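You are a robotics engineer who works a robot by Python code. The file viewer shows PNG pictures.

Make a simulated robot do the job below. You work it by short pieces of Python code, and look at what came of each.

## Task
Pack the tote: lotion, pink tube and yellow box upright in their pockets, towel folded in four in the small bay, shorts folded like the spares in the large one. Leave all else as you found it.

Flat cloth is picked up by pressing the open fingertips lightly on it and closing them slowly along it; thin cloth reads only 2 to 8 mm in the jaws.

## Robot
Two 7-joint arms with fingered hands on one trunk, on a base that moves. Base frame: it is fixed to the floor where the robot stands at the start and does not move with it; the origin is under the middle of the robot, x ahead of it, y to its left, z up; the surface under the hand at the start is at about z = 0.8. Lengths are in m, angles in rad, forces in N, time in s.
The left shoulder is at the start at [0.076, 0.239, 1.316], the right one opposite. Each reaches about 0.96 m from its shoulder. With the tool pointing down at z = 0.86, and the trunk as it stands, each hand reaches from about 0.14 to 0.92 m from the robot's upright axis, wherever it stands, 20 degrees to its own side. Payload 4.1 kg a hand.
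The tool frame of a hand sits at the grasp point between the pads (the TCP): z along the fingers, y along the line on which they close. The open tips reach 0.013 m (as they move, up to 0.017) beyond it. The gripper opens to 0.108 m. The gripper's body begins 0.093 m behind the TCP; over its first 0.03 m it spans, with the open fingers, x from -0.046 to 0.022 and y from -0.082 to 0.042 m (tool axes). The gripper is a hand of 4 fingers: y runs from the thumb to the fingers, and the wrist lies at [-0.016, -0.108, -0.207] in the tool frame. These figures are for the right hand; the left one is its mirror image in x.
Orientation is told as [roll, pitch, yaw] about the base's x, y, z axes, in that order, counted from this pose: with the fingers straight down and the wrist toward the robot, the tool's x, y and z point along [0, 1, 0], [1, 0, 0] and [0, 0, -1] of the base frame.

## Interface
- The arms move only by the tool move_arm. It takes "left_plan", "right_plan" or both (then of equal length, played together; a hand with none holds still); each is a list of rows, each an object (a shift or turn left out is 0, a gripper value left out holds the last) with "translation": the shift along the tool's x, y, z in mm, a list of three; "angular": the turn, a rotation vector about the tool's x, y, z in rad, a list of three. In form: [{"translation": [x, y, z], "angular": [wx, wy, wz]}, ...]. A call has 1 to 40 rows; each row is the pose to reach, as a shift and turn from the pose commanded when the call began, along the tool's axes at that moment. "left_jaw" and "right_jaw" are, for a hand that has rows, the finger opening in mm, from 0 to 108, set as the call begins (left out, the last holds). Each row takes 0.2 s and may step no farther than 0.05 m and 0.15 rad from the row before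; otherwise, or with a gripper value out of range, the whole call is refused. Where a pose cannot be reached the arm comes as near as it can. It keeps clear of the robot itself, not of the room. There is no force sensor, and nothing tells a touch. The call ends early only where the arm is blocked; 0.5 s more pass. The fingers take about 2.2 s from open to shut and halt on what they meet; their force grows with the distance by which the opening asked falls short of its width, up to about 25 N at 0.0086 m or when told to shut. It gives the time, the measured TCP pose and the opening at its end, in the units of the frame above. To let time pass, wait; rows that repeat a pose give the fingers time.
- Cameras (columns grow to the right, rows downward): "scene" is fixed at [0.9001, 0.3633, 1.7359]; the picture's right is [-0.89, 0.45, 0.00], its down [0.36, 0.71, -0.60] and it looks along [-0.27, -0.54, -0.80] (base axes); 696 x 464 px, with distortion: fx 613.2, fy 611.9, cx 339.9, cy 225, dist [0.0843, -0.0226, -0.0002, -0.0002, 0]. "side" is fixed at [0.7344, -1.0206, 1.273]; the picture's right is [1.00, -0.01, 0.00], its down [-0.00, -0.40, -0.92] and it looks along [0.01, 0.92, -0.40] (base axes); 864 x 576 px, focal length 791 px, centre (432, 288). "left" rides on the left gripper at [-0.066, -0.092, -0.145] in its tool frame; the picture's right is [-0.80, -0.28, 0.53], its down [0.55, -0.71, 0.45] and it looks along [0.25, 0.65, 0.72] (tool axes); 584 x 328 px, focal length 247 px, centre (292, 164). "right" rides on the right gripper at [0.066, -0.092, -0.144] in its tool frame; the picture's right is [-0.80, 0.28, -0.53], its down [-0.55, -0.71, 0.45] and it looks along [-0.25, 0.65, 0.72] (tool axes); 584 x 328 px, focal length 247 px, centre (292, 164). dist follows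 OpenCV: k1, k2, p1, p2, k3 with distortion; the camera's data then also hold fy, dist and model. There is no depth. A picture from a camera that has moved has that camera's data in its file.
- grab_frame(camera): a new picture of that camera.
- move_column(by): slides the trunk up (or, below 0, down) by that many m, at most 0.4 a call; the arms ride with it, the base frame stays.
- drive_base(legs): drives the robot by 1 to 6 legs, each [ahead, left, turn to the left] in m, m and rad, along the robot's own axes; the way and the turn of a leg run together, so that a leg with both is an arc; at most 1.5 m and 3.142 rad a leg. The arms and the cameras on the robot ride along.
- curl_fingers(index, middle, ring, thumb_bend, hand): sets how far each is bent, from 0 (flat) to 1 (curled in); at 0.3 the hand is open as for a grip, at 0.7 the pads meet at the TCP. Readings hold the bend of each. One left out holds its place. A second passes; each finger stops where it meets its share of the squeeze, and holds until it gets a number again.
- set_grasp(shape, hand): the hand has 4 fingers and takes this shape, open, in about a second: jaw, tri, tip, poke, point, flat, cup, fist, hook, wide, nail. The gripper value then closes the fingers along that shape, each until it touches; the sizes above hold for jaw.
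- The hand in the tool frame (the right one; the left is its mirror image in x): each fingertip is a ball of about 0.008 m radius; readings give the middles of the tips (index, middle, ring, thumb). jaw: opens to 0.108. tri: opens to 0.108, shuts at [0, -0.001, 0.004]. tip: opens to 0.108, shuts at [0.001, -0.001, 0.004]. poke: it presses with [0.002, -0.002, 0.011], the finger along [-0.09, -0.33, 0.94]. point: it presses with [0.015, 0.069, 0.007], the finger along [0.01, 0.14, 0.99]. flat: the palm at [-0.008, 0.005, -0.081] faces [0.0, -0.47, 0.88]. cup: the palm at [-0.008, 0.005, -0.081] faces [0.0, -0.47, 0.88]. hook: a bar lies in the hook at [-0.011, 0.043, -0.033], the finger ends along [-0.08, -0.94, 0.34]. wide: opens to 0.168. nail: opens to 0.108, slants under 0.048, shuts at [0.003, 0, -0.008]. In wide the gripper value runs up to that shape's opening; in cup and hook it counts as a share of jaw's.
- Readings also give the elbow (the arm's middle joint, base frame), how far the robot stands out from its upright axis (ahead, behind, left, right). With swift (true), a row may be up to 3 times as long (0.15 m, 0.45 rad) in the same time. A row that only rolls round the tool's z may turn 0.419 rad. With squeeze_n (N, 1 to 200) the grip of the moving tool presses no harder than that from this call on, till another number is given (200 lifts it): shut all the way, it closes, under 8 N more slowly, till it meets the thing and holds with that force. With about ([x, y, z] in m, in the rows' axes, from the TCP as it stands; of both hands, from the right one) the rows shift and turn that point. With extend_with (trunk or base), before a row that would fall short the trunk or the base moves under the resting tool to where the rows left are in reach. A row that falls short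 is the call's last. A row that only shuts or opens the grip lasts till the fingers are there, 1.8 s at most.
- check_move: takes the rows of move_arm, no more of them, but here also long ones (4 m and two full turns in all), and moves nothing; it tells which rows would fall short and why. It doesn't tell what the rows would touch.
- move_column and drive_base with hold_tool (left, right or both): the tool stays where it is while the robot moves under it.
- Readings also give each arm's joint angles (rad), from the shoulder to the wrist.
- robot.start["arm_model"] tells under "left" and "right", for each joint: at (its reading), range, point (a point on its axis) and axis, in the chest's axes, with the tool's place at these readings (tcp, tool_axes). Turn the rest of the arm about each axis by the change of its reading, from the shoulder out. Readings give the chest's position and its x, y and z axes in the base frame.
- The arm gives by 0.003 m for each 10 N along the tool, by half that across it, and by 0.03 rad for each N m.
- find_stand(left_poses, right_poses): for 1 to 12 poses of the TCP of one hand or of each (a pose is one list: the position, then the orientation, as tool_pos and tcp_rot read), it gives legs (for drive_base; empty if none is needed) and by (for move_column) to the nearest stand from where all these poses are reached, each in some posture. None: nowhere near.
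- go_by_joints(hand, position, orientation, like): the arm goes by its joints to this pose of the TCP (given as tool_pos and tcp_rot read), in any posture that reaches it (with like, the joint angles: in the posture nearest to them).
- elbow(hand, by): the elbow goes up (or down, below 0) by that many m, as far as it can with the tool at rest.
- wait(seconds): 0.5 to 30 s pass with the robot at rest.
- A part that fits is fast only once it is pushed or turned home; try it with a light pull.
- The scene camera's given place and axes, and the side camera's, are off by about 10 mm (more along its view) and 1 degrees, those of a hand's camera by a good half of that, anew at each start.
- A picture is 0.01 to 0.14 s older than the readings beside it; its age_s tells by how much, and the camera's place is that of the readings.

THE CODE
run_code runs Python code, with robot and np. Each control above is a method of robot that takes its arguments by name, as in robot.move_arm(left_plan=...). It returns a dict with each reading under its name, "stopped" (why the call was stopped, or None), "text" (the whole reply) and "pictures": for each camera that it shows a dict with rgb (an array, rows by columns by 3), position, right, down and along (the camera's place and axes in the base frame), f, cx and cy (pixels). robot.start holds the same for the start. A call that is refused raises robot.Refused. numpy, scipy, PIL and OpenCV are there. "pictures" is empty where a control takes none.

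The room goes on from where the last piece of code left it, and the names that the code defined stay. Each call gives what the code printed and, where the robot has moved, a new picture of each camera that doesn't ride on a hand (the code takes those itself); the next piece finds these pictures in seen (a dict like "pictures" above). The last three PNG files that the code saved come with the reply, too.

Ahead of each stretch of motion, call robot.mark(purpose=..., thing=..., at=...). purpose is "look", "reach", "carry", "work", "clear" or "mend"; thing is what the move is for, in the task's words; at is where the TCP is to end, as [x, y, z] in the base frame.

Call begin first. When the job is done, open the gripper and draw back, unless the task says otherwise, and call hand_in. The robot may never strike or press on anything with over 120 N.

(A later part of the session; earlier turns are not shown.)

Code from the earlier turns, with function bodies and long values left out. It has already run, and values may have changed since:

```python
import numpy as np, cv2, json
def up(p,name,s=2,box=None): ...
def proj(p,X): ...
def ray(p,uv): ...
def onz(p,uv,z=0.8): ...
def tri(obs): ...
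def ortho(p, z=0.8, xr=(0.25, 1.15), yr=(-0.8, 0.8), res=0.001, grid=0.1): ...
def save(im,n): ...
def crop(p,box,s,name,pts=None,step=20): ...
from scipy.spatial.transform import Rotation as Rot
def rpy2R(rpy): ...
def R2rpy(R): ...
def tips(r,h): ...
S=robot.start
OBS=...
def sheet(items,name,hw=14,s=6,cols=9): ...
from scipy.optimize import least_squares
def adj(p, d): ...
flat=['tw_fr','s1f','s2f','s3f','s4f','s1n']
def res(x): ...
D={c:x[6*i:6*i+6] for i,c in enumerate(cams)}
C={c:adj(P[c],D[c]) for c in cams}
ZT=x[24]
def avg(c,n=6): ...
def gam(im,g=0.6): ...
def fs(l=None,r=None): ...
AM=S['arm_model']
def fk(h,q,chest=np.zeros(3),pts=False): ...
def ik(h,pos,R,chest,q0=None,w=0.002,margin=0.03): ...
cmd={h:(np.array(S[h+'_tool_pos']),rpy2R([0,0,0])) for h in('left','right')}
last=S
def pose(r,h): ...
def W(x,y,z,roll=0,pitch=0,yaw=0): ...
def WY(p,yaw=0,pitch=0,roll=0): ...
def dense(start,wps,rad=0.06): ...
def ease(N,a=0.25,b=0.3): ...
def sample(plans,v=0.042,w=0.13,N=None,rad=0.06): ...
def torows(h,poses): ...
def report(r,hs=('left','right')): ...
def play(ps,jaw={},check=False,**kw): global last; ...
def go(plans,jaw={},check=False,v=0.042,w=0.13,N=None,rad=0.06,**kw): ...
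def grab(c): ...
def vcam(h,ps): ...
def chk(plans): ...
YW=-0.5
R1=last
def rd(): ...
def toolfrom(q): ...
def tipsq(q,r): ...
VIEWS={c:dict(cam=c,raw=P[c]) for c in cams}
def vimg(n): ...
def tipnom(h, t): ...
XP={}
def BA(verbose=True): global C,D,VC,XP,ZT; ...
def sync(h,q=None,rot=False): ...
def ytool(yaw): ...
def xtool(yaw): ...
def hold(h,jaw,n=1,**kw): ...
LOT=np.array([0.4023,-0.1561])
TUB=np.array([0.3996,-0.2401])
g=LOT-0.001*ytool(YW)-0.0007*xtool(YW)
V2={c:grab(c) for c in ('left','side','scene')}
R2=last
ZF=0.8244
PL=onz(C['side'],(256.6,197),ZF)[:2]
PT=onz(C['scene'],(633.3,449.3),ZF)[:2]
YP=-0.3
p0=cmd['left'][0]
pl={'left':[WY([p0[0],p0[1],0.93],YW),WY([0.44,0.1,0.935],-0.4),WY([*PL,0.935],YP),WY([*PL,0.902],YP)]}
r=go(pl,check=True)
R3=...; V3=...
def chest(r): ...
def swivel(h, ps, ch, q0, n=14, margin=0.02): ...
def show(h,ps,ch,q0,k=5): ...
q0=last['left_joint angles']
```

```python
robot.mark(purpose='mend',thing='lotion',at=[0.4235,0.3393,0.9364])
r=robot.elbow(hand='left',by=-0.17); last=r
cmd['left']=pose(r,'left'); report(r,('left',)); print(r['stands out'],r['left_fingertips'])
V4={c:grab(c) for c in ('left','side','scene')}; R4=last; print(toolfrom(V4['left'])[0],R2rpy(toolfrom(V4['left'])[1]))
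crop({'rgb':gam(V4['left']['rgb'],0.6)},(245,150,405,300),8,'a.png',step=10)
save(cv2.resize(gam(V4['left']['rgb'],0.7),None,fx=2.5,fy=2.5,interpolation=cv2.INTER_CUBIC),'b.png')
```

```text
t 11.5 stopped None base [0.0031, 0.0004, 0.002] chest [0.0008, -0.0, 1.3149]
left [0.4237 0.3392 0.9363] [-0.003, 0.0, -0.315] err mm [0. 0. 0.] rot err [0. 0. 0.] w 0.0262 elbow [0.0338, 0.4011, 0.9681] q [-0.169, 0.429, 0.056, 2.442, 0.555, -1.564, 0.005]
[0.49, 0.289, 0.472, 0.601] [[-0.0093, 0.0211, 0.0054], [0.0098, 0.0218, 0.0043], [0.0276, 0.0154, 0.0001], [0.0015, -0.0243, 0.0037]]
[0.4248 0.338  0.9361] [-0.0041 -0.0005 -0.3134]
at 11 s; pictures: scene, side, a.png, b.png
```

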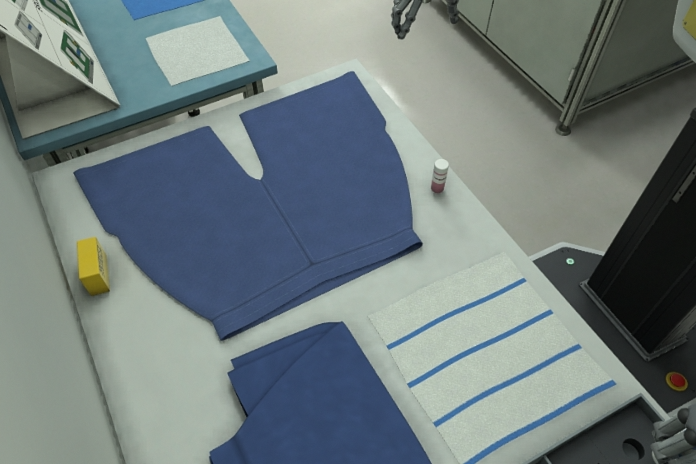

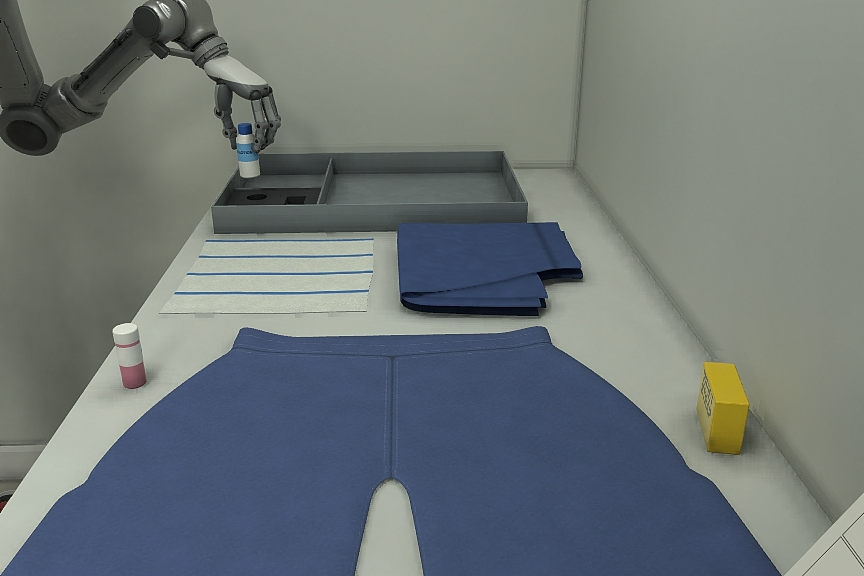

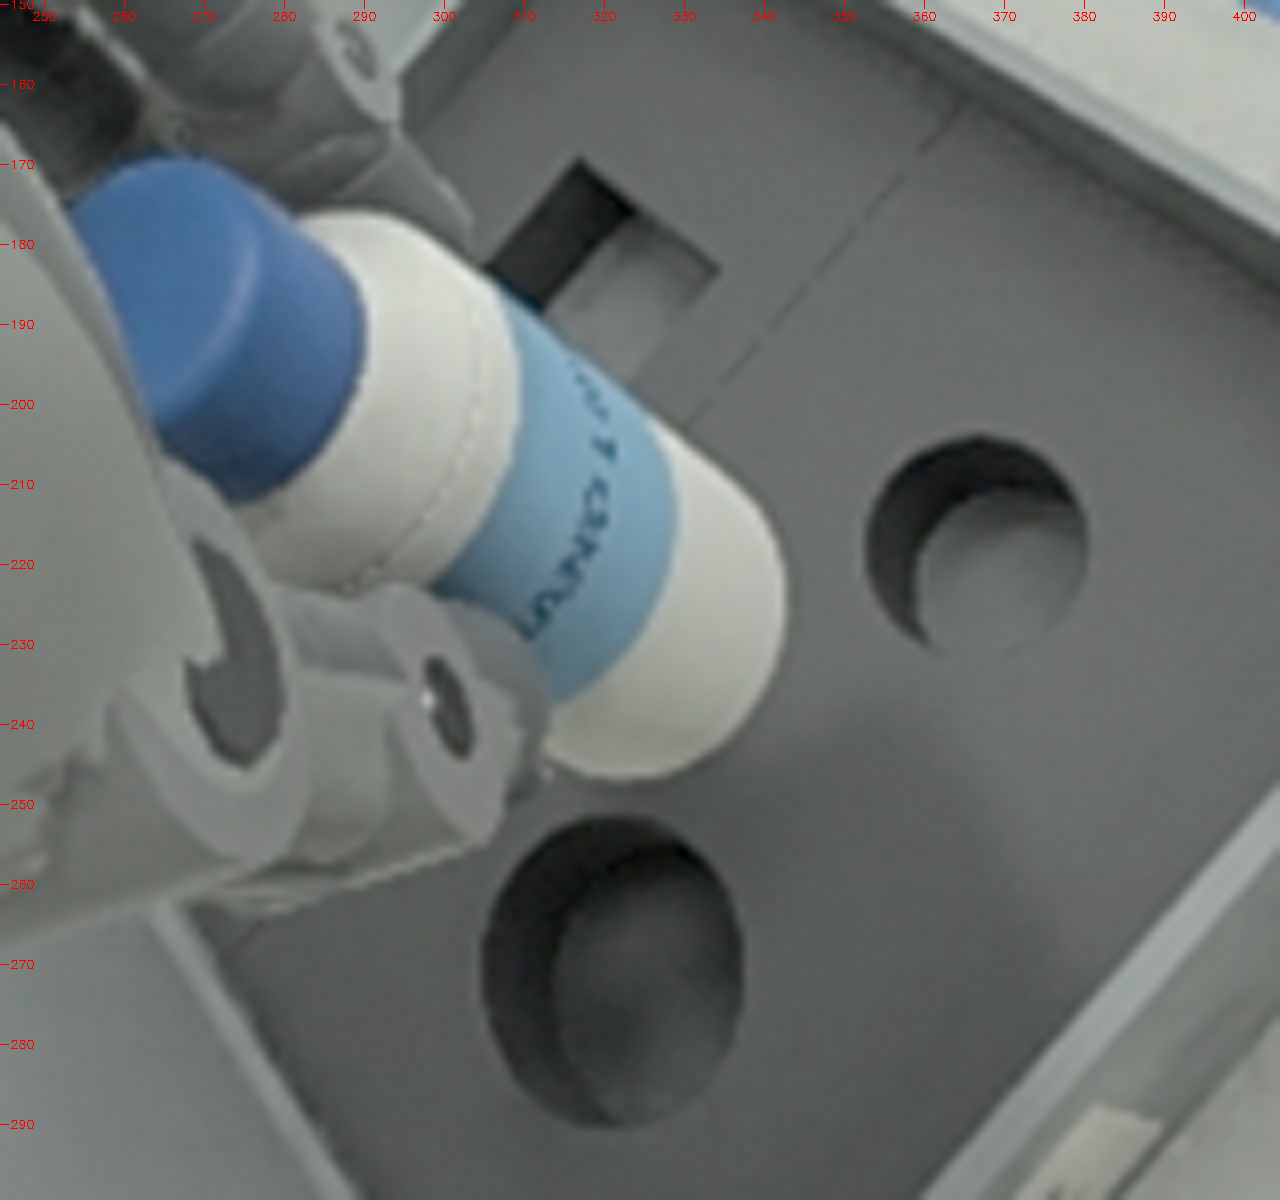

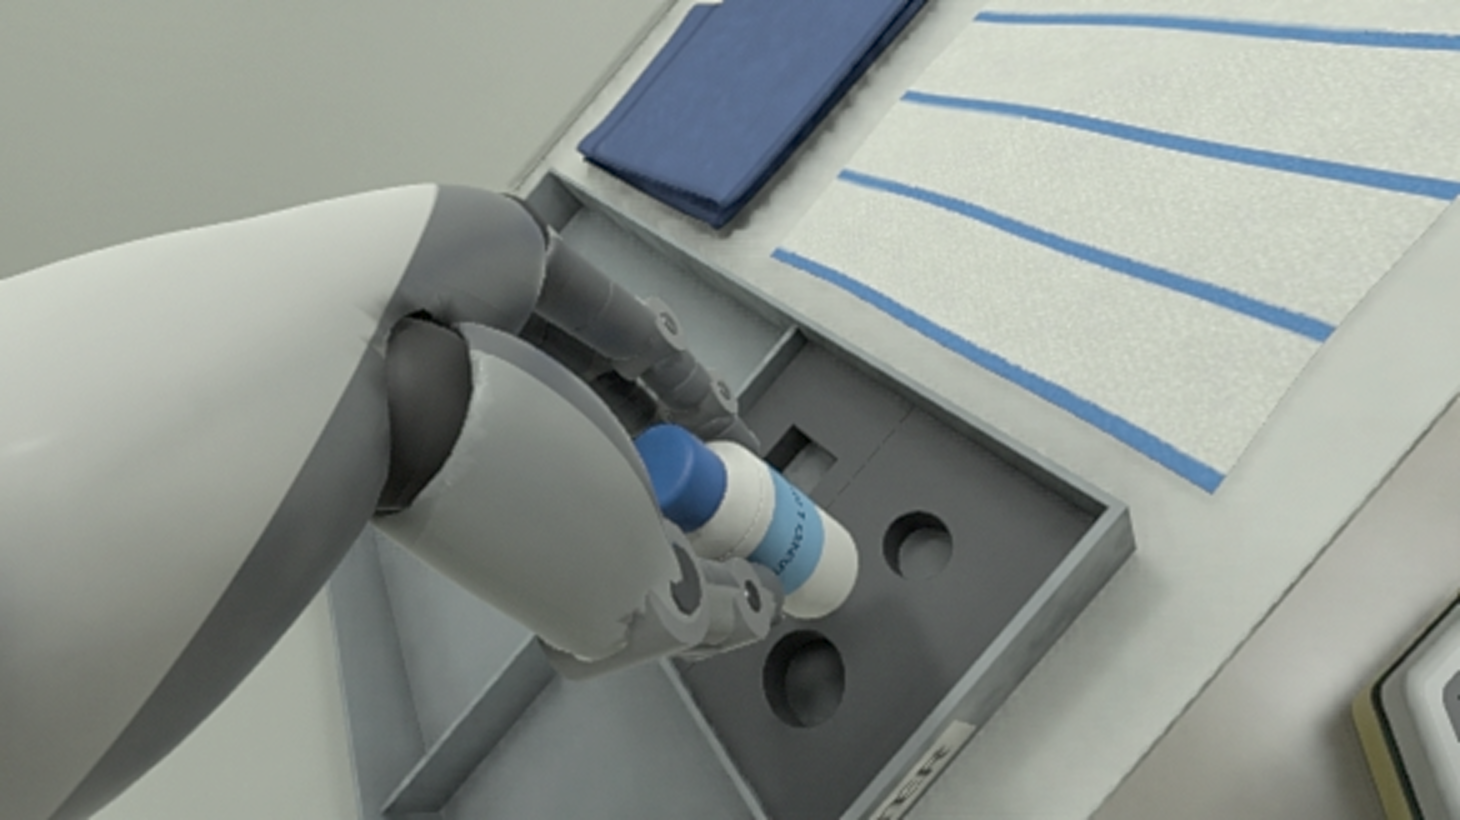

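```python
def cp(box0,s,pts): return [(box0[0]+a/s,box0[1]+b/s) for a,b in pts]
def circ(c,ax,r,n=180):
    ax=ax/np.linalg.norm(ax); u=np.cross(ax,[0,1,0.]);u/=np.linalg.norm(u); v=np.cross(ax,u); t=np.linspace(0,2*np.pi,n)
    return c+r*(np.outer(np.cos(t),u)+np.outer(np.sin(t),v))
def dcirc(q,c,ax,r,pts):
    u=proj(q,circ(c,ax,r)); out=[]
    for p_ in pts:
        d=np.linalg.norm(u[:-1]-p_,axis=1); i=np.argmin(d); t=u[i+1]-u[i-1 if i else -2]; nrm=np.array([t[1],-t[0]])/np.linalg.norm(t); out.append((np.array(p_)-u[i])@nrm)
    return out
def dsil(q,c,ax,r,pts):
    out=[]
    for p_ in pts:
        o,d=ray(q,p_); n=np.cross(d,ax); n/=np.linalg.norm(n); out.append((abs((c-o)@n)-r)/np.linalg.norm(c-o)*q['f'])
    return out
VIEWS['L4']=V4['left']
b=(245,150)
OBS['hole_t']={'scene':(633.3,449.3),'L4':cp(b,8,[(977,546)])[0]}
OBS['hole_l']={'side':(256.6,197),'L4':cp(b,8,[(612.5,970)])[0]}
OBS['pk_fr']={'left':(246.7,287),'L4':cp(b,8,[(579,157)])[0]}
OBS['pk_nr']={'left':(251.3,311),'L4':cp(b,8,[(720,268)])[0]}
OBS['tote_nr']['L4']=(1120/2.5,506/2.5)
OBS['s4f']['L4']=(775/2.5,253/2.5); OBS['s3f']['L4']=(840/2.5,175/2.5); OBS['s2f']['L4']=(904/2.5,95/2.5); OBS['s1f']['L4']=(977/2.5,17/2.5)
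OBS['s4n']={'scene':(615,382.3),'L4':(1219/2.5,486/2.5)}; OBS['s3n']={'scene':(580.7,346),'L4':(1330/2.5,334/2.5)}
flat+=['s4n','s3n']
BA()
```

```text
{'scene': array([-0.0179, -0.0097,  0.0035, -0.0032,  0.0053,  0.0044]), 'side': array([-0.0125,  0.002 ,  0.0015, -0.0025,  0.0023, -0.0022]), 'left': array([-0.0035,  0.0049,  0.0125,  0.0007,  0.007 ,  0.004 ]), 'right': array([ 0.0003,  0.0037, -0.0035, -0.0002,  0.0037,  0.0026])} table 0.7997324579050042 cost 24.73217126498943
left [-0.0002 -0.0011 -0.0008 -0.0003  0.      0.0005]
right [ 0.0004 -0.0001 -0.0003 -0.0002 -0.      0.    ]
L1 [-0.0012  0.001   0.0011 -0.0005 -0.0001 -0.0002]
R1 [ 0.0002  0.0011 -0.0002  0.0004 -0.0001 -0.    ]
L4 [ 0.0011 -0.0006  0.0008  0.      0.0002 -0.0002]
tw_fr [ 0.6527 -0.0532  0.8006] [[-0.0, -0.0], [-0.3, -0.4], [-0.3, 0.3], [0.5, 0.1]]
s1f [0.651  0.0118 0.8006] [[-0.2, 0.2], [-0.3, 0.1], [0.1, -0.2], [-0.1, 0.2], [-0.1, -0.1]]
s2f [0.6534 0.0825 0.8007] [[0.2, 0.1], [0.2, -0.3], [0.8, -0.1], [-0.0, -0.0], [0.0, 0.2]]
s3f [0.6493 0.1518 0.8007] [[-0.1, 0.2], [0.2, -0.0], [0.2, 0.2], [-0.0, 0.4], [0.1, -0.5]]
s4f [0.6462 0.2221 0.8005] [[-0.2, 0.0], [0.1, -0.1], [-0.3, -0.1]]
s1n [0.3748 0.0068 0.8006] [[0.3, 0.1], [-0.1, 0.1], [0.1, -0.7]]
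tote_nr [0.373  0.2548 0.8484] [[-0.2, 0.1], [0.1, -0.2], [0.1, 0.1]]
T [ 0.6921 -0.1887  0.8046] [[0.3, -0.1], [-0.2, 0.3], [-0.6, -0.3], [0.2, -0.1]]
crotch [ 0.6995 -0.4156  0.8007] [[-0.7, 0.3], [-0.1, -0.2], [0.7, -0.0]]
bx_t_nl [ 1.0254 -0.2991  0.8579] [[-0.7, -0.2], [-0.4, 0.3], [-0.2, -0.6]]
bx_t_fl [ 1.055  -0.3039  0.8583] [[-0.1, 0.0], [-0.1, 0.0], [-0.1, -0.1]]
bx_t_nr [ 1.0126 -0.3752  0.8574] [[0.4, -0.2], [0.4, -0.3], [-1.1, 1.7]]
bx_t_fr [ 1.0422 -0.3808  0.8583] [[0.2, 0.1], [0.0, 0.1], [-0.4, -0.1]]
bx_b_nl [ 1.0256 -0.2993  0.8   ] [[0.4, 0.2], [0.2, 0.1], [0.1, -0.5], [0.5, -0.1]]
bx_b_nr [ 1.0123 -0.3752  0.7998] [[0.1, -0.1], [-0.0, -0.1], [0.7, 0.1]]
lot [ 0.4025 -0.1558  0.8894] [[0.1, 0.0], [-0.1, 0.1], [-0.1, -0.0]]
tube [ 0.3999 -0.24    0.8695] [[-0.0, -0.1], [-0.1, 0.4], [-0.2, 0.1], [-0.4, -0.2]]
hem_nr [ 0.3913 -0.6133  0.8041] [[0.2, 0.3], [0.3, -0.0]]
hem_ni [ 0.6694 -0.606   0.7992] [[0.0, 0.0], [0.1, -0.0]]
hem_fi [ 0.7393 -0.6027  0.801 ] [[-0.1, -0.1], [-0.1, 0.0]]
pk_fl [0.5123 0.3859 0.8248] [[0.0, 0.0], [0.0, -0.0]]
hole_t [0.4243 0.3075 0.8242] [[0.1, 0.1], [0.1, -0.1]]
hole_l [0.4221 0.3799 0.8246] [[-0.2, 0.1], [-0.1, -0.0]]
pk_fr [0.5139 0.3031 0.8262] [[-0.0, -0.0], [0.0, 0.0]]
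pk_nr [0.4797 0.3019 0.8268] [[-0.1, -0.1], [0.1, 0.0]]
s4n [0.3654 0.2174 0.8007] [[-0.0, -0.1], [-0.0, 0.0]]
s3n [0.3722 0.1467 0.8011] [[-0.2, -0.3], [-0.0, 0.3]]
at 11 s; pictures: none, as the robot has not moved
```

```python
q=adj(V4['left']['raw'],D['left']); qs=adj(V4['side']['raw'],D['side'])
ZF=0.825; up_=np.array([0,0,1.])
for nm,pts,c0 in[('lot',[(481,972),(615,814),(744,965),(612,1130),(520,860),(706,855),(516,1083)],PL),('tube',[(865,545),(980,434),(1089,545),(896,468),(1058,467),(893,618)],PT)]:
    s=least_squares(lambda a:dcirc(q,np.array([a[0],a[1],ZF]),up_,a[2],cp(b,8,pts)),[*c0,0.017]); print(nm,s.x,np.round(s.fun,1))
def fitcyl(items,c0,r0,extra0):
    pass
side_b=(205,110)
crop({'rgb':gam(V4['side']['rgb'],0.7)},(225,115,275,185),14,'c.png',step=10)
def f(a):
    c=a[:3]; ax=np.array([a[3],a[4],1]); ax/=np.linalg.norm(ax); r,rc,s1,s2=a[5:9]; o=[]
    o+=dcirc(q,c+0.001*ax,ax,r-0.0003,cp(b,8,[(787,600),(630,781),(745,725),(565,760)]))
    o+=dsil(q,c,ax,r,cp(b,8,[(730,472),(660,418),(490,275)]))
    o+=dcirc(q,c+s1*ax,ax,r,cp(b,8,[(678,500),(640,635),(560,700)]))
    o+=dcirc(q,c+s2*ax,ax,r,cp(b,8,[(521,400),(498,500),(440,580)]))
    o+=dcirc(q,c+0.089*ax,ax,rc,cp(b,8,[(165,157),(100,185),(258,255),(200,385)]))
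    o+=dsil(qs,c,ax,r,cp(side_b,9,[(281,300),(297,470),(309,570),(486,460),(496,560)]))
    o+=dcirc(qs,c+0.001*ax,ax,r-0.0003,cp(side_b,9,[(400,612)]))
    o+=dcirc(qs,c+s1*ax,ax,r,cp(side_b,9,[(380,465)]))
    o+=dcirc(qs,c+s2*ax,ax,r,cp(side_b,9,[(350,304)]))
    o+=list(proj(qs,c+0.0897*ax)[0]-cp(side_b,9,[(354,131)])[0])
    o+=dsil(qs,c,ax,rc,cp(side_b,9,[(293,160),(420,160)]))
    return o
s=least_squares(f,[0.424,0.338,0.881,0,0,0.017,0.0115,0.028,0.058],x_scale=0.001); print(s.x,np.round(s.fun,1))
cb=s.x[:3]; ax=np.array([s.x[3],s.x[4],1]); ax/=np.linalg.norm(ax)
p,R=toolfrom(V4['left']); print('in tool',R.T@(cb-p),R.T@ax,'world offset',cb-p)
pts=np.vstack([circ(cb,ax,s.x[5],40),circ(cb+ax*s.x[7],ax,s.x[5],40),circ(cb+ax*0.089,ax,s.x[6],30)])
crop({'rgb':gam(V4['left']['rgb'],0.6)},(245,150,405,300),8,'a.png',proj(q,pts),step=10)
```

```text
lot [0.4224 0.3797 0.0189] [ 0.1  0.1  0.2  0.1  0.  -0.3 -0.2]
tube [0.4246 0.3074 0.0144] [ 0.   0.1 -0.1 -0.1  0.1  0.1]
[ 0.4232  0.3377  0.8797  0.0073 -0.0121  0.0181  0.0116  0.029   0.0597] [ 0.2 -0.3 -0.5  0.4  0.1 -0.2  0.2  0.1 -0.1  0.3  0.5 -0.1 -0.4 -0.2 -0.3  0.3  0.3 -0.2 -0.1 -0.3  0.   0.2 -1.  -0.3  0.2  0.6 -0.4  0.7 -0.5]
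in tool [-0.0005 -0.0014  0.0564] [-0.0133  0.0111 -0.9998] world offset [-0.0015 -0.0002 -0.0564]
at 11 s; pictures: c.png, a.png
```

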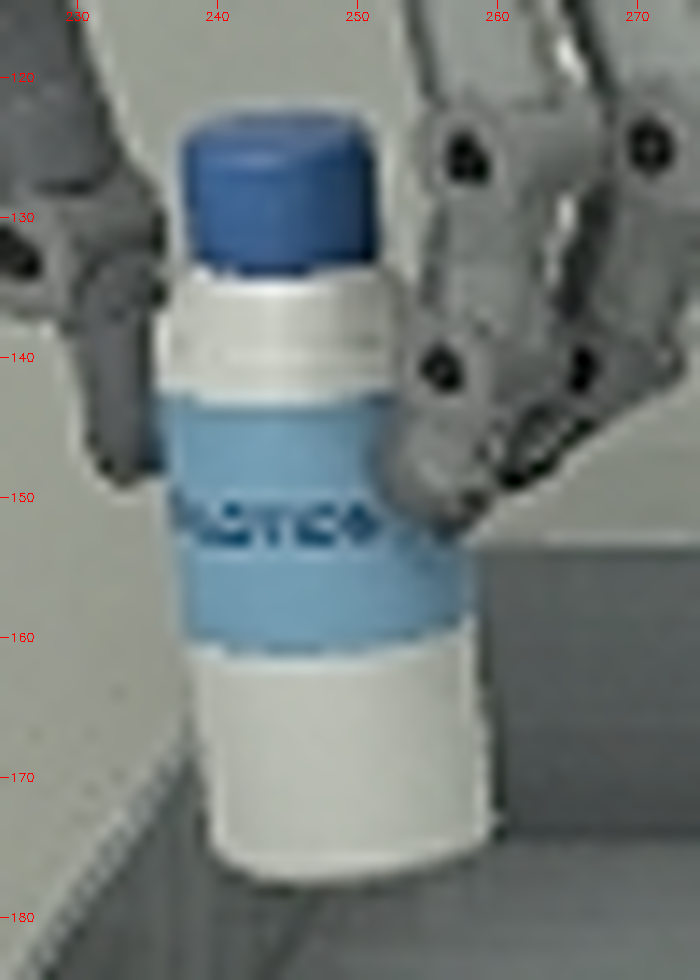

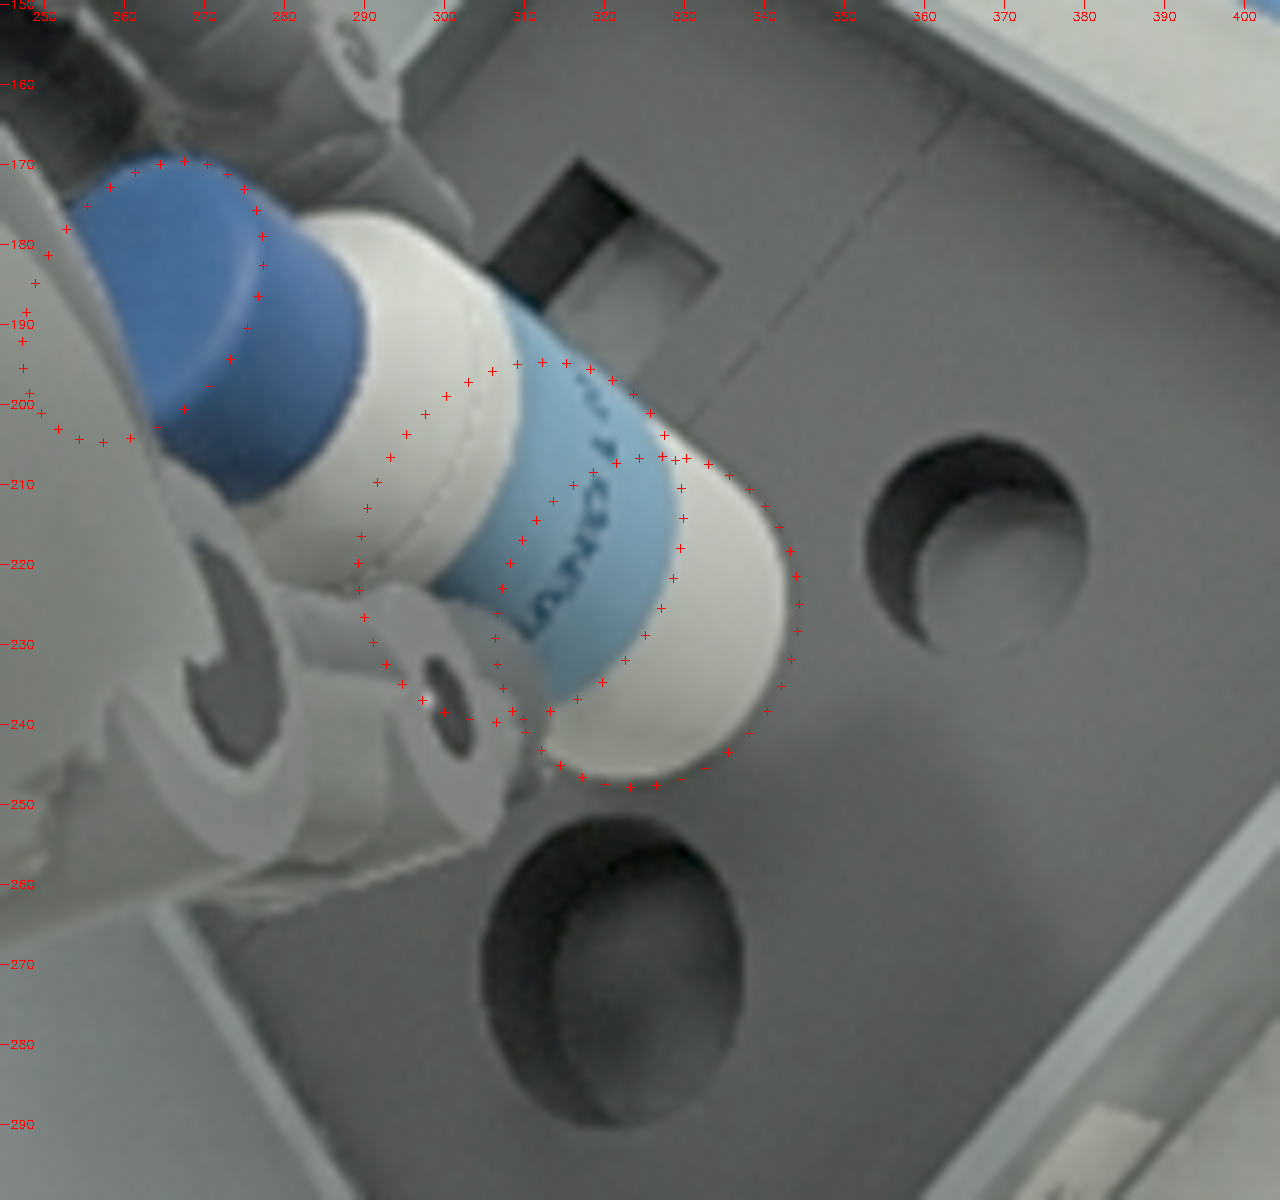

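```python
PL=np.array([0.4224,0.3797]); PT=np.array([0.4246,0.3074])
LB=R.T@(cb-p); LA=R.T@ax
robot.mark(purpose='carry',thing='lotion',at=[0.424,0.380,0.860])
sync('left',V4['left'])
off=cb-p; tgt=np.array([*PL,0.829])-off; Rc=cmd['left'][1]
go({'left':[(tgt+[0,0,0.03],Rc),(tgt,Rc)]},N=6,rad=0.02); print(last['stands out'])
V5={c:grab(c) for c in ('left','side')}; p5,R5=toolfrom(V5['left']); print(p5,R2rpy(R5),'bottom',p5+R5@LB)
def showins(V,c,ax,r,hole,rh):
    q=V['left']
    crop({'rgb':gam(q['rgb'],0.6)},(280,180,370,270),12,'a.png',proj(q,np.vstack([circ(c+0.001*ax,ax,r-0.0003,30),circ(np.array([*hole,ZF]),up_,rh,12)])),step=10)
    q=V['side']
    crop({'rgb':gam(q['rgb'],0.6)},(230,135,290,215),12,'b.png',proj(q,np.vstack([circ(c+0.001*ax,ax,r,12)])),step=10)
showins(V5,p5+R5@LB,R5@LA,0.0181,PL,0.0189)
```

```text
t 13.9 stopped None base [0.0031, 0.0004, 0.002] chest [0.0022, -0.0012, 1.3134]
left [0.4239 0.3811 0.8845] [-0.003, 0.002, -0.315] err mm [-0.   1.2 -0.9] rot err [ 0.001  0.002 -0.   ] w 0.027 elbow [0.009, 0.4014, 0.9752] q [-0.234, 0.428, 0.115, 2.297, 0.607, -1.407, -0.138]
[0.488, 0.289, 0.476, 0.601]
[0.4226 0.3795 0.8823] [-0.0024  0.0003 -0.3129] bottom [0.421  0.3794 0.8259]
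at 14 s; pictures: scene, side, a.png, b.png
```

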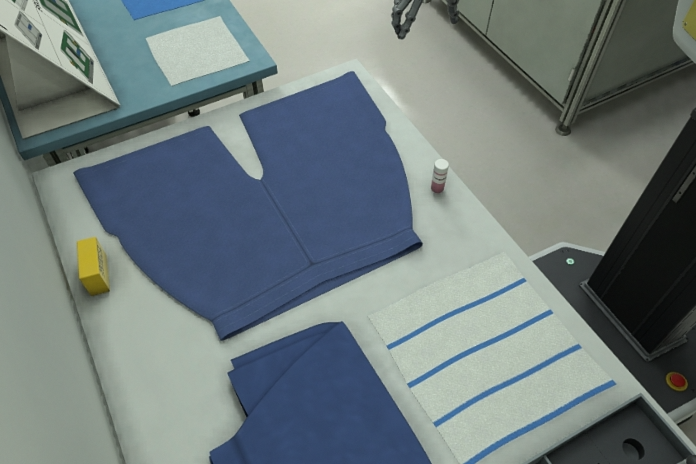

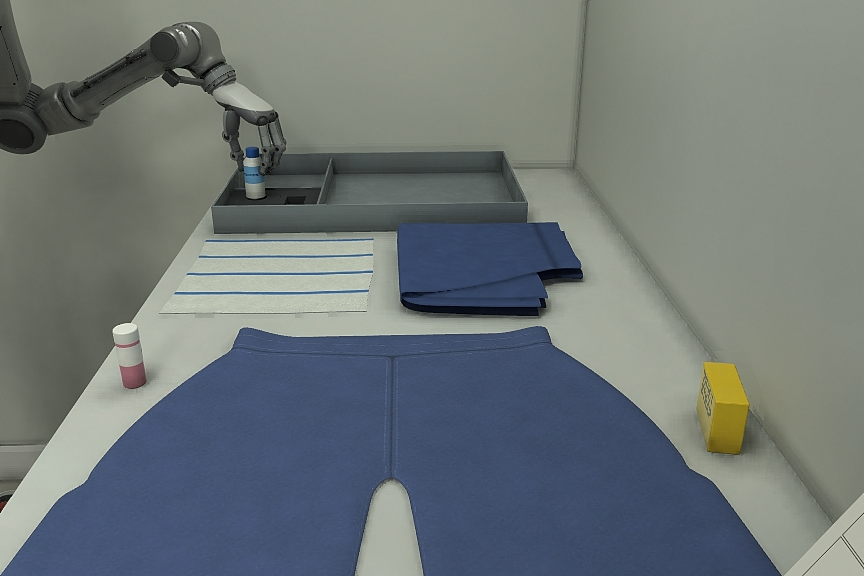

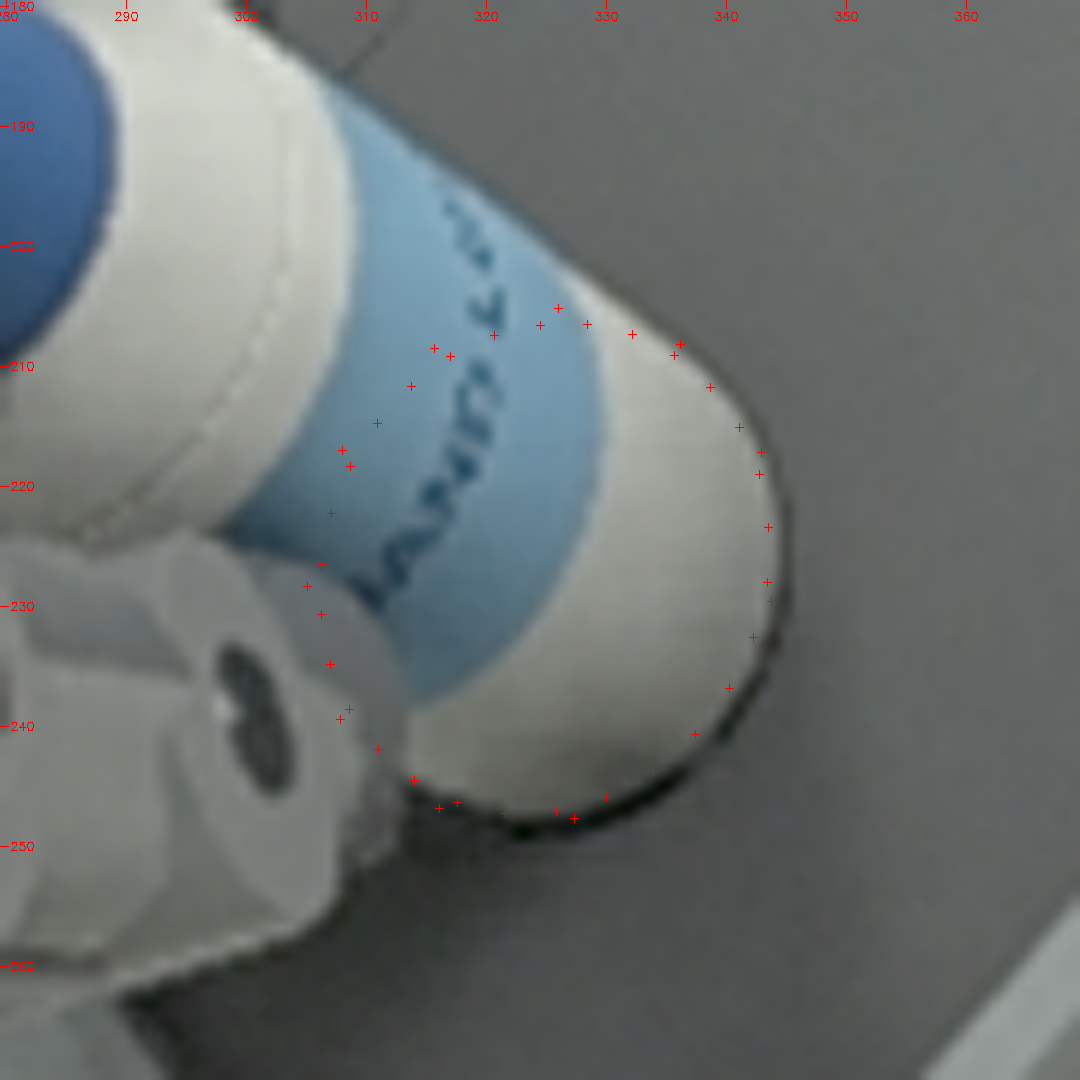

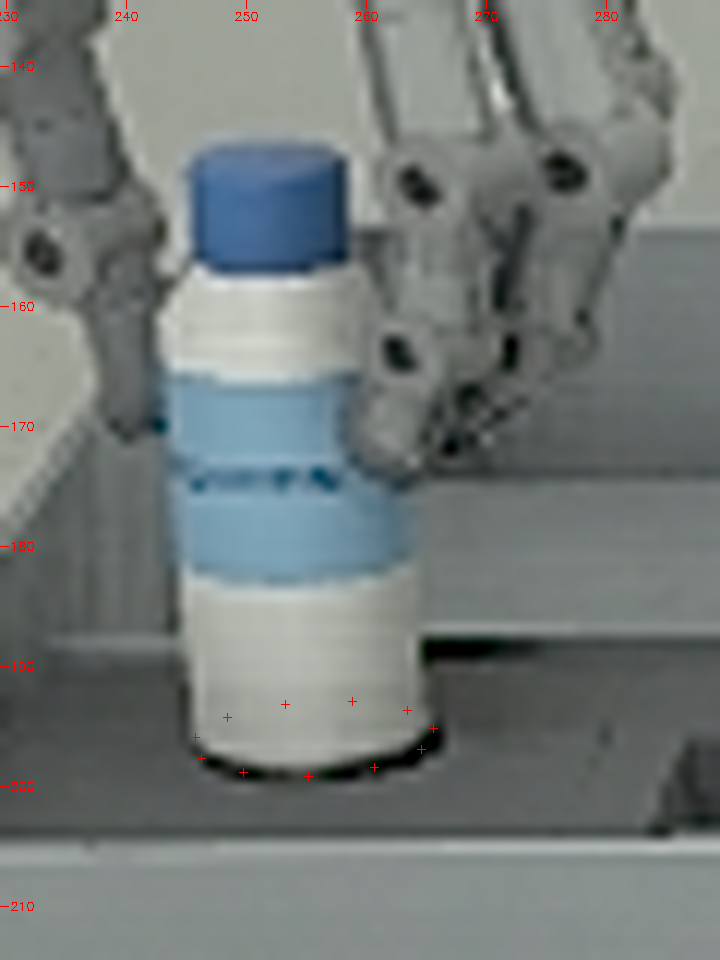

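```python
p0,Rc=cmd['left']; d=np.array([0.0011,0.0004,0])
play({'left':[(p0+d+[0,0,-z],Rc) for z in (0.001,0.005,0.011,0.017,0.021)]})
V6={c:grab(c) for c in ('left','side')}; p6,R6=toolfrom(V6['left']); print(p6,R2rpy(R6),'bottom',p6+R6@LB,last['left_fingertips'])
showins(V6,p6+R6@LB,R6@LA,0.0181,PL,0.0189)
```

```text
t 15.3 stopped None base [0.0031, 0.0004, 0.002] chest [0.0021, -0.0012, 1.3134]
left [0.4256 0.3801 0.864 ] [-0.003, 0.002, -0.315] err mm [ 0.6 -0.2 -0.4] rot err [ 0.001  0.002 -0.   ] w 0.027 elbow [0.001, 0.3929, 0.9671] q [-0.243, 0.412, 0.096, 2.248, 0.588, -1.356, -0.168]
[0.4252 0.3809 0.8629] [-0.0013  0.0017 -0.3124] bottom [0.4236 0.3808 0.8064] [[-0.0093, 0.0211, 0.0054], [0.0088, 0.0211, 0.0045], [0.0276, 0.0154, 0.0001], [0.0017, -0.0258, 0.0031]]
at 15 s; pictures: scene, side, a.png, b.png
```

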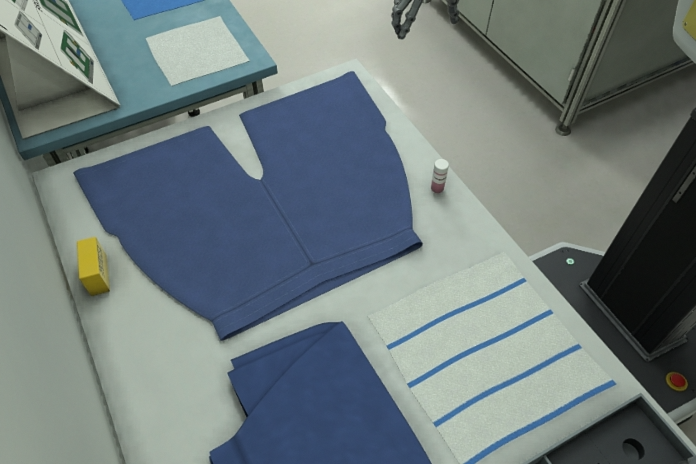

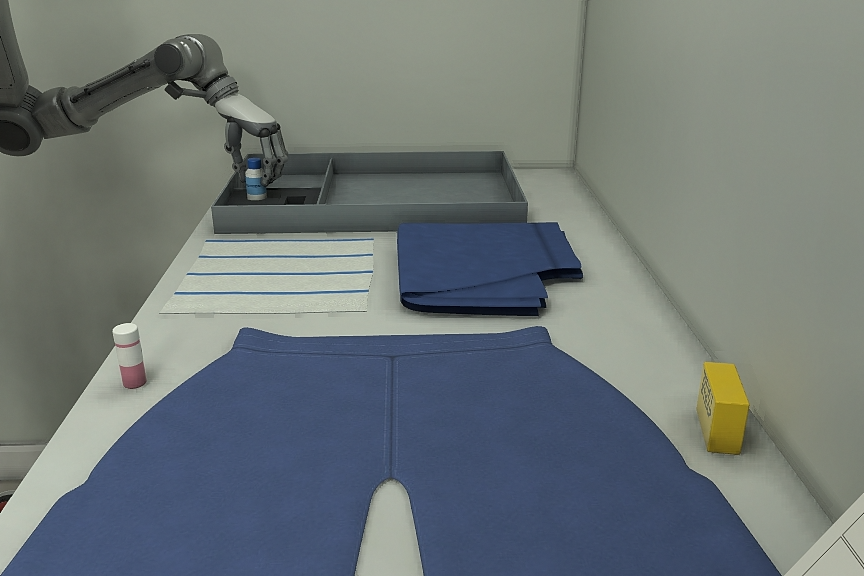

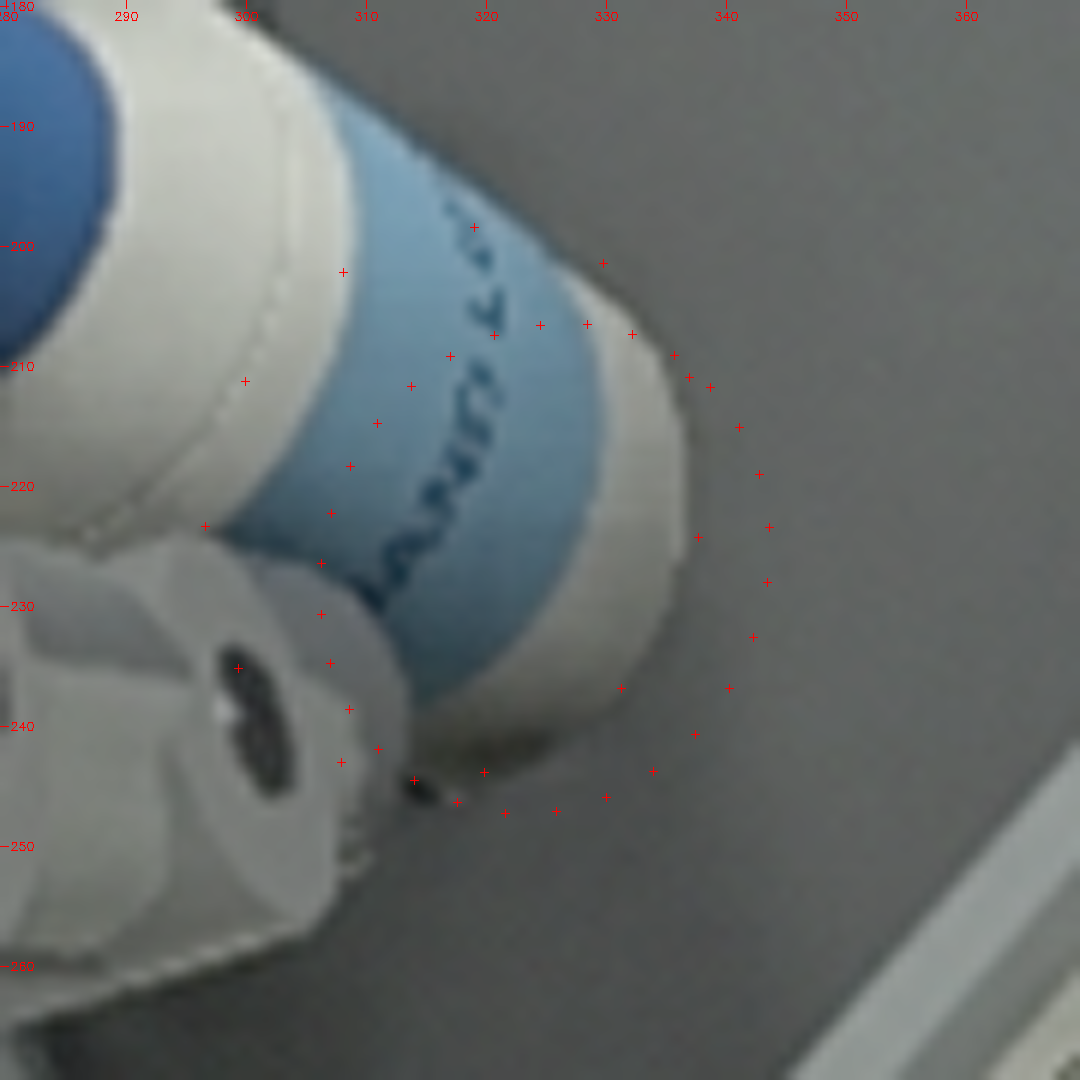

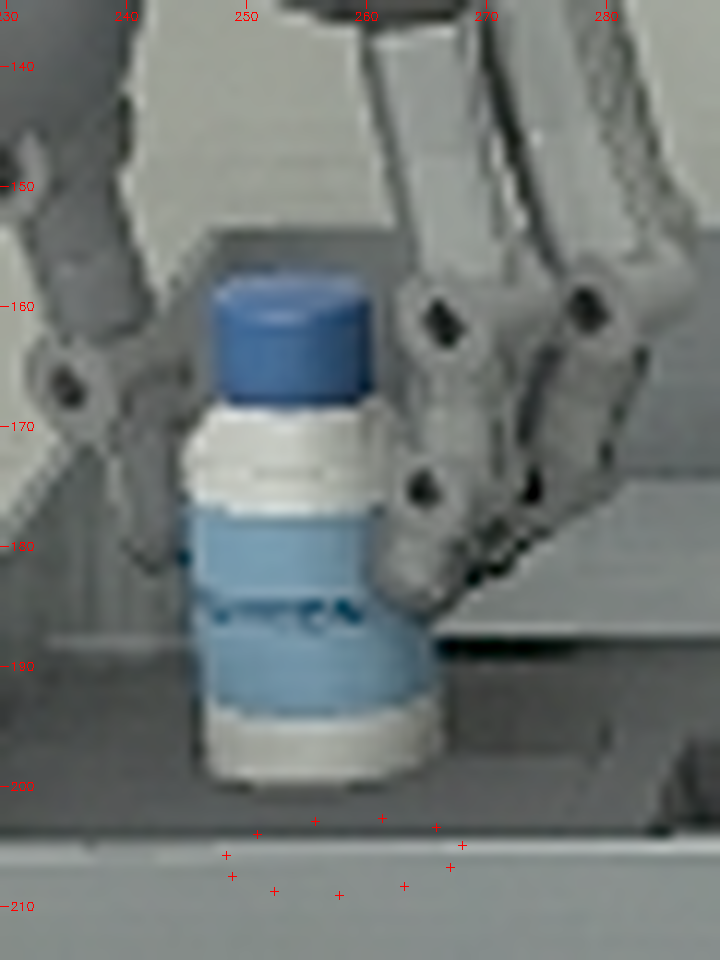

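```python
def Jac(h,q,ch):
    m=AM[h]; R=np.eye(3); t=np.zeros(3); ax=[];pt=[]
    for i in range(7):
        a=np.array(m['axis'][i]);a/=np.linalg.norm(a); p=np.array(m['point'][i])
        ax.append(R@a); pt.append(R@p+t+ch)
        Ri=Rot.from_rotvec(a*(q[i]-m['at'][i])).as_matrix(); t=t+R@(p-Ri@p); R=R@Ri
    p=R@np.array(m['tcp'])+t+ch; A=R@np.array(m['tool_axes']).T
    return np.array([np.r_[np.cross(a,p-o),a] for a,o in zip(ax,pt)]).T,p,A,np.array(pt)
def track(h,poses,q,ch,kmid=0.0,kq=None,sub=3):
    q=np.array(q,float); rg=np.array(AM[h]['range']); out=[]
    for ps in poses:
        for _ in range(sub):
            J,p,A,pt=Jac(h,q,ch); e=np.r_[ps[0]-p,Rot.from_matrix(ps[1]@A.T).as_rotvec()]
            Jp=np.linalg.pinv(J,rcond=1e-3); dq=Jp@e
            ref=rg.mean(1) if kq is None else kq
            dq+=(np.eye(7)-Jp@J)@(kmid*(ref-q))
            q=np.clip(q+dq,rg[:,0],rg[:,1])
        J,p,A,pt=Jac(h,q,ch); out.append((q.copy(),pt[3],np.linalg.norm(ps[0]-p)))
    return out
sv=cmd['left']; cmd['left']=pose(R2,'left'); p0=cmd['left'][0]
ps=sample({'left':[WY([p0[0],p0[1],0.93],YW),WY([0.44,0.1,0.935],-0.4),WY([0.4235,0.3393,0.9364],-0.315)]})['left']
cmd['left']=sv
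for k in(0,0.005,0.01,0.02):
    o=track('left',ps,R2['left_joint angles'],chest(R2),k); print(k,o[-1][0],o[-1][1])
print('true',R3['left_joint angles'],R3['left_elbow'])
sv=cmd['left']; cmd['left']=pose(S,'left')
ps=sample({'left':[WY([*LOT,0.975],YW),WY([*LOT,0.915],YW)]})['left']; cmd['left']=sv
for k in(0,0.005,0.01,0.02):
    o=track('left',ps,S['left_joint angles'],chest(S),k); print(k,o[-1][0],o[-1][1])
print('true',R1['left_joint angles'],R1['left_elbow'])
sv=cmd['right']; cmd['right']=pose(S,'right')
ps=sample({'right':[W(0.25,-0.55,0.92,yaw=-0.2)]})['right']; cmd['right']=sv
for k in(0,0.005,0.01,0.02):
    o=track('right',ps,S['right_joint angles'],chest(S),k); print(k,o[-1][0],o[-1][1])
print('true',R1['right_joint angles'],R1['right_elbow'])
```

```text
0 [-0.1869  1.1183 -0.3587  2.4326  0.5173 -1.0382  0.6258] [0.0427 0.5782 1.1357]
0.005 [-0.1964  1.0737 -0.324   2.4344  0.5322 -1.0732  0.5804] [0.0381 0.5704 1.122 ]
0.01 [-0.2014  1.0442 -0.3023  2.4355  0.5408 -1.0964  0.5511] [0.0354 0.5648 1.1131]
0.02 [-0.2052  1.0169 -0.283   2.4363  0.5479 -1.1178  0.5246] [0.0331 0.5595 1.105 ]
true [-0.194, 1.124, -0.358, 2.436, 0.517, -1.03, 0.632] [0.0424, 0.5808, 1.1405]
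0 [ 0.2732 -0.0967 -1.1243  1.9347 -0.2231 -1.6338  0.6786] [0.1816 0.1684 0.9526]
0.005 [ 0.2617 -0.1051 -1.117   1.9324 -0.2323 -1.6309  0.6631] [0.1774 0.1657 0.9519]
0.01 [ 0.2514 -0.1127 -1.1105  1.9303 -0.2404 -1.6282  0.6492] [0.1737 0.1633 0.9514]
0.02 [ 0.234  -0.1257 -1.0997  1.9269 -0.2542 -1.6233  0.6259] [0.1674 0.159  0.9507]
true [0.449, 0.028, -1.241, 1.99, -0.082, -1.669, 0.915] [0.2414, 0.2072, 0.9704]
0 [-0.7838  0.5869  0.4803  2.3805  0.7404 -1.0829  0.1566] [-0.182  -0.4365  1.0921]
0.005 [-0.8063  0.6187  0.4614  2.3783  0.7322 -1.0474  0.1896] [-0.1855 -0.4445  1.1032]
0.01 [-0.8263  0.6477  0.4446  2.3761  0.7235 -1.0153  0.2202] [-0.1882 -0.4517  1.1134]
0.02 [-0.8597  0.6978  0.4167  2.372   0.7054 -0.9607  0.2744] [-0.1915 -0.4639  1.131 ]
true [-0.791, 0.583, 0.487, 2.395, 0.745, -1.087, 0.155] [-0.1799, -0.4333, 1.0937]
at 15 s; pictures: none, as the robot has not moved
```

```python
def pred(ps,r=None,q0=None,verbose=True):
    r=r or last; out={}
    for h,p in ps.items():
        o=track(h,p,q0[h] if q0 else r[h+'_joint angles'],chest(r)); E=np.array([a[1] for a in o]); Q=np.array([a[0] for a in o]); rg=np.array(AM[h]['range'])
        mar=np.minimum(Q-rg[:,0],rg[:,1]-Q).min(0)
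        if verbose: print(h,len(p),'rows; elbow min',E.min(0),'max',E.max(0),'end',E[-1],'margin',np.round(mar,2),'err',round(max(a[2] for a in o),4))
        out[h]=o
    return out
def samp_from(starts,plans,**kw):
    sv=dict(cmd); cmd.update(starts)
    try: return sample(plans,**kw)
    finally: cmd.update(sv)
p0=cmd['left'][0]
for xm in(0.43,0.5,0.56):
  for ym in (-0.6,):
    ps=sample({'left':[WY([p0[0],p0[1],0.935],-0.315),WY([xm,0.07,0.93],-0.45),WY([*TUB,0.93],ym),WY([*TUB,0.895],ym)]})
    pred(ps)
print('back')
qT,e=ik('left',np.array([*TUB,0.85]),rpy2R([0,0,-0.6]),chest(last),np.array(R2['left_joint angles'])+[0.1,0,-0.05,0,0,0,0],w=0.01); print(qT,fk('left',qT,chest(last),True)[2][3])
for xm in(0.43,0.5,0.56):
  for yp in(-0.6,-0.3,0,0.3):
    ps=samp_from({'left':WY([*TUB,0.85],-0.6)},{'left':[WY([*TUB,0.915],-0.6),WY([xm,0.05,0.92],(yp-0.6)/2),WY([*PT,0.92],yp),WY([*PT,0.88],yp)]})
    print(xm,yp,end=' '); pred(ps,q0={'left':qT})
```

```text
left 22 rows; elbow min [0.0076 0.08   0.9307] max [0.141  0.4072 0.9711] end [0.1385 0.0842 0.9687] margin [0.92 0.05 1.5  0.04 2.25 0.33 2.51] err 0.0
left 22 rows; elbow min [0.0077 0.0872 0.939 ] max [0.1607 0.4076 0.9709] end [0.1494 0.0914 0.9677] margin [0.92 0.08 1.48 0.1  2.25 0.36 2.47] err 0.0
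left 24 rows; elbow min [0.0075 0.0902 0.9469] max [0.2032 0.4081 0.9711] end [0.1547 0.0948 0.9675] margin [0.92 0.09 1.47 0.12 2.25 0.39 2.45] err 0.0
back
[ 0.5116 -0.0949 -1.3436  1.6324 -0.0591 -1.4103  0.9731] [0.254  0.1575 0.9837]
0.43 -0.6 left 20 rows; elbow min [0.083  0.1538 0.9782] max [0.2676 0.5945 1.1679] end [0.083  0.5896 1.1561] margin [1.11 0.3  1.23 0.06 2.31 0.4  2.04] err 0.0
0.43 -0.3 left 20 rows; elbow min [0.06   0.1538 0.9739] max [0.2659 0.5704 1.1185] end [0.06   0.5648 1.1095] margin [1.04 0.3  1.23 0.05 2.54 0.37 2.04] err 0.0
0.43 0 left 20 rows; elbow min [0.051  0.1538 0.9695] max [0.2654 0.5373 1.0712] end [0.051  0.5328 1.0661] margin [1.02 0.3  1.23 0.05 2.72 0.32 2.01] err 0.0
0.43 0.3 left 20 rows; elbow min [0.0536 0.1538 0.9647] max [0.2655 0.4959 1.0277] end [0.0536 0.494  1.0263] margin [1.04 0.3  1.23 0.07 2.74 0.26 1.85] err 0.0
0.5 -0.6 left 20 rows; elbow min [0.0734 0.1537 0.9856] max [0.2749 0.5873 1.1508] end [0.0734 0.5822 1.14  ] margin [1.07 0.3  1.23 0.11 2.27 0.43 2.04] err 0.0
0.5 -0.3 left 20 rows; elbow min [0.0512 0.1537 0.9827] max [0.2713 0.5603 1.1025] end [0.0512 0.5546 1.0946] margin [1.01 0.3  1.23 0.08 2.52 0.41 2.04] err 0.0
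0.5 0 left 20 rows; elbow min [0.0437 0.1537 0.9793] max [0.2691 0.526  1.0582] end [0.0437 0.5216 1.054 ] margin [1.   0.3  1.23 0.08 2.71 0.38 2.04] err 0.0
0.5 0.3 left 20 rows; elbow min [0.0482 0.1537 0.9756] max [0.2676 0.4858 1.0193] end [0.0482 0.484  1.018 ] margin [1.02 0.3  1.23 0.09 2.81 0.32 1.89] err 0.0
0.56 -0.6 left 22 rows; elbow min [0.0681 0.1535 0.9857] max [0.2897 0.5825 1.1407] end [0.0681 0.5772 1.1306] margin [1.06 0.3  1.23 0.12 2.25 0.44 2.04] err 0.0
0.56 -0.3 left 22 rows; elbow min [0.0466 0.1535 0.9857] max [0.2832 0.5541 1.0937] end [0.0466 0.5484 1.0862] margin [1.   0.3  1.23 0.1  2.5  0.43 2.04] err 0.0
0.56 0 left 22 rows; elbow min [0.0399 0.1535 0.9857] max [0.2777 0.5197 1.0514] end [0.0399 0.515  1.0474] margin [0.99 0.3  1.23 0.09 2.69 0.41 2.04] err 0.0
0.56 0.3 left 22 rows; elbow min [0.0454 0.1535 0.9843] max [0.273  0.4803 1.0146] end [0.0454 0.4783 1.0136] margin [1.02 0.3  1.23 0.1  2.8  0.35 1.91] err 0.0
at 15 s; pictures: none, as the robot has not moved
```

```python
p0,Rc=cmd['left']
robot.mark(purpose='clear',thing='lotion',at=[float(p0[0]),float(p0[1]),0.93])
play({'left':[(p0+[0,0,-0.0015],Rc)]},{'left':48})
V7=grab('side'); crop({'rgb':gam(V7['rgb'],0.6)},(230,135,290,215),10,'b.png',step=10)
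robot.mark(purpose='reach',thing='pink tube',at=[float(TUB[0]),float(TUB[1]),0.853])
YW=-0.6; TUB=XP['tube'][:2].copy()
g=TUB-0.001*ytool(YW)
ps=sample({'left':[WY([p0[0],p0[1],0.95],-0.315),WY([0.47,0.07,0.94],-0.45),WY([*g,0.935],YW),WY([*g,0.893],YW)]},rad=[0.035,0.1,0.03])
r=play(ps,check=True)
if 'every row' in r['text']:
    play(ps); print(last['stands out'])
    V8={c:grab(c) for c in ('left','side')}; R8=last; p8,Rr=toolfrom(V8['left']); print(p8,R2rpy(Rr))
    crop(V8['left'],(250,140,380,290),7,'a.png',np.vstack([proj(V8['left'],circ(np.array([*TUB,0.8695]),up_,0.0132,16)),proj(V8['left'],tipsq(V8['left'],last))]),step=10)
```

```text
t 16.0 stopped None base [0.0031, 0.0004, 0.002] chest [0.002, -0.0012, 1.3134]
left [0.425  0.3806 0.8623] [-0.003, 0.0, -0.315] err mm [-0.   0.3 -0.6] rot err [-0. -0. -0.] w 0.0292 elbow [0.0053, 0.3958, 0.9688] q [-0.244, 0.412, 0.096, 2.244, 0.588, -1.351, -0.169]
23 rows: every row is in reach
left fingertips at the last pose, as now bent (base frame): [[0.415, -0.259, 0.888], [0.426, -0.245, 0.888], [0.43, -0.226, 0.893], [0.378, -0.221, 0.89]]
t 22.2 stopped None base [0.0031, 0.0004, 0.002] chest [0.0022, -0.0028, 1.3154]
left [ 0.3997 -0.239   0.8943] [-0.005, -0.006, -0.594] err mm [0.7 0.4 1.3] rot err [-0.008 -0.002  0.006] w 0.0446 elbow [0.3297, 0.1725, 1.0302] q [0.75, -0.019, -1.45, 1.775, 0.115, -1.506, 1.203]
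[0.474, 0.289, 0.308, 0.602]
[ 0.3988 -0.2399  0.8929] [-0.0023 -0.0046 -0.5945]
at 22 s; pictures: scene, side, b.png, a.png
```

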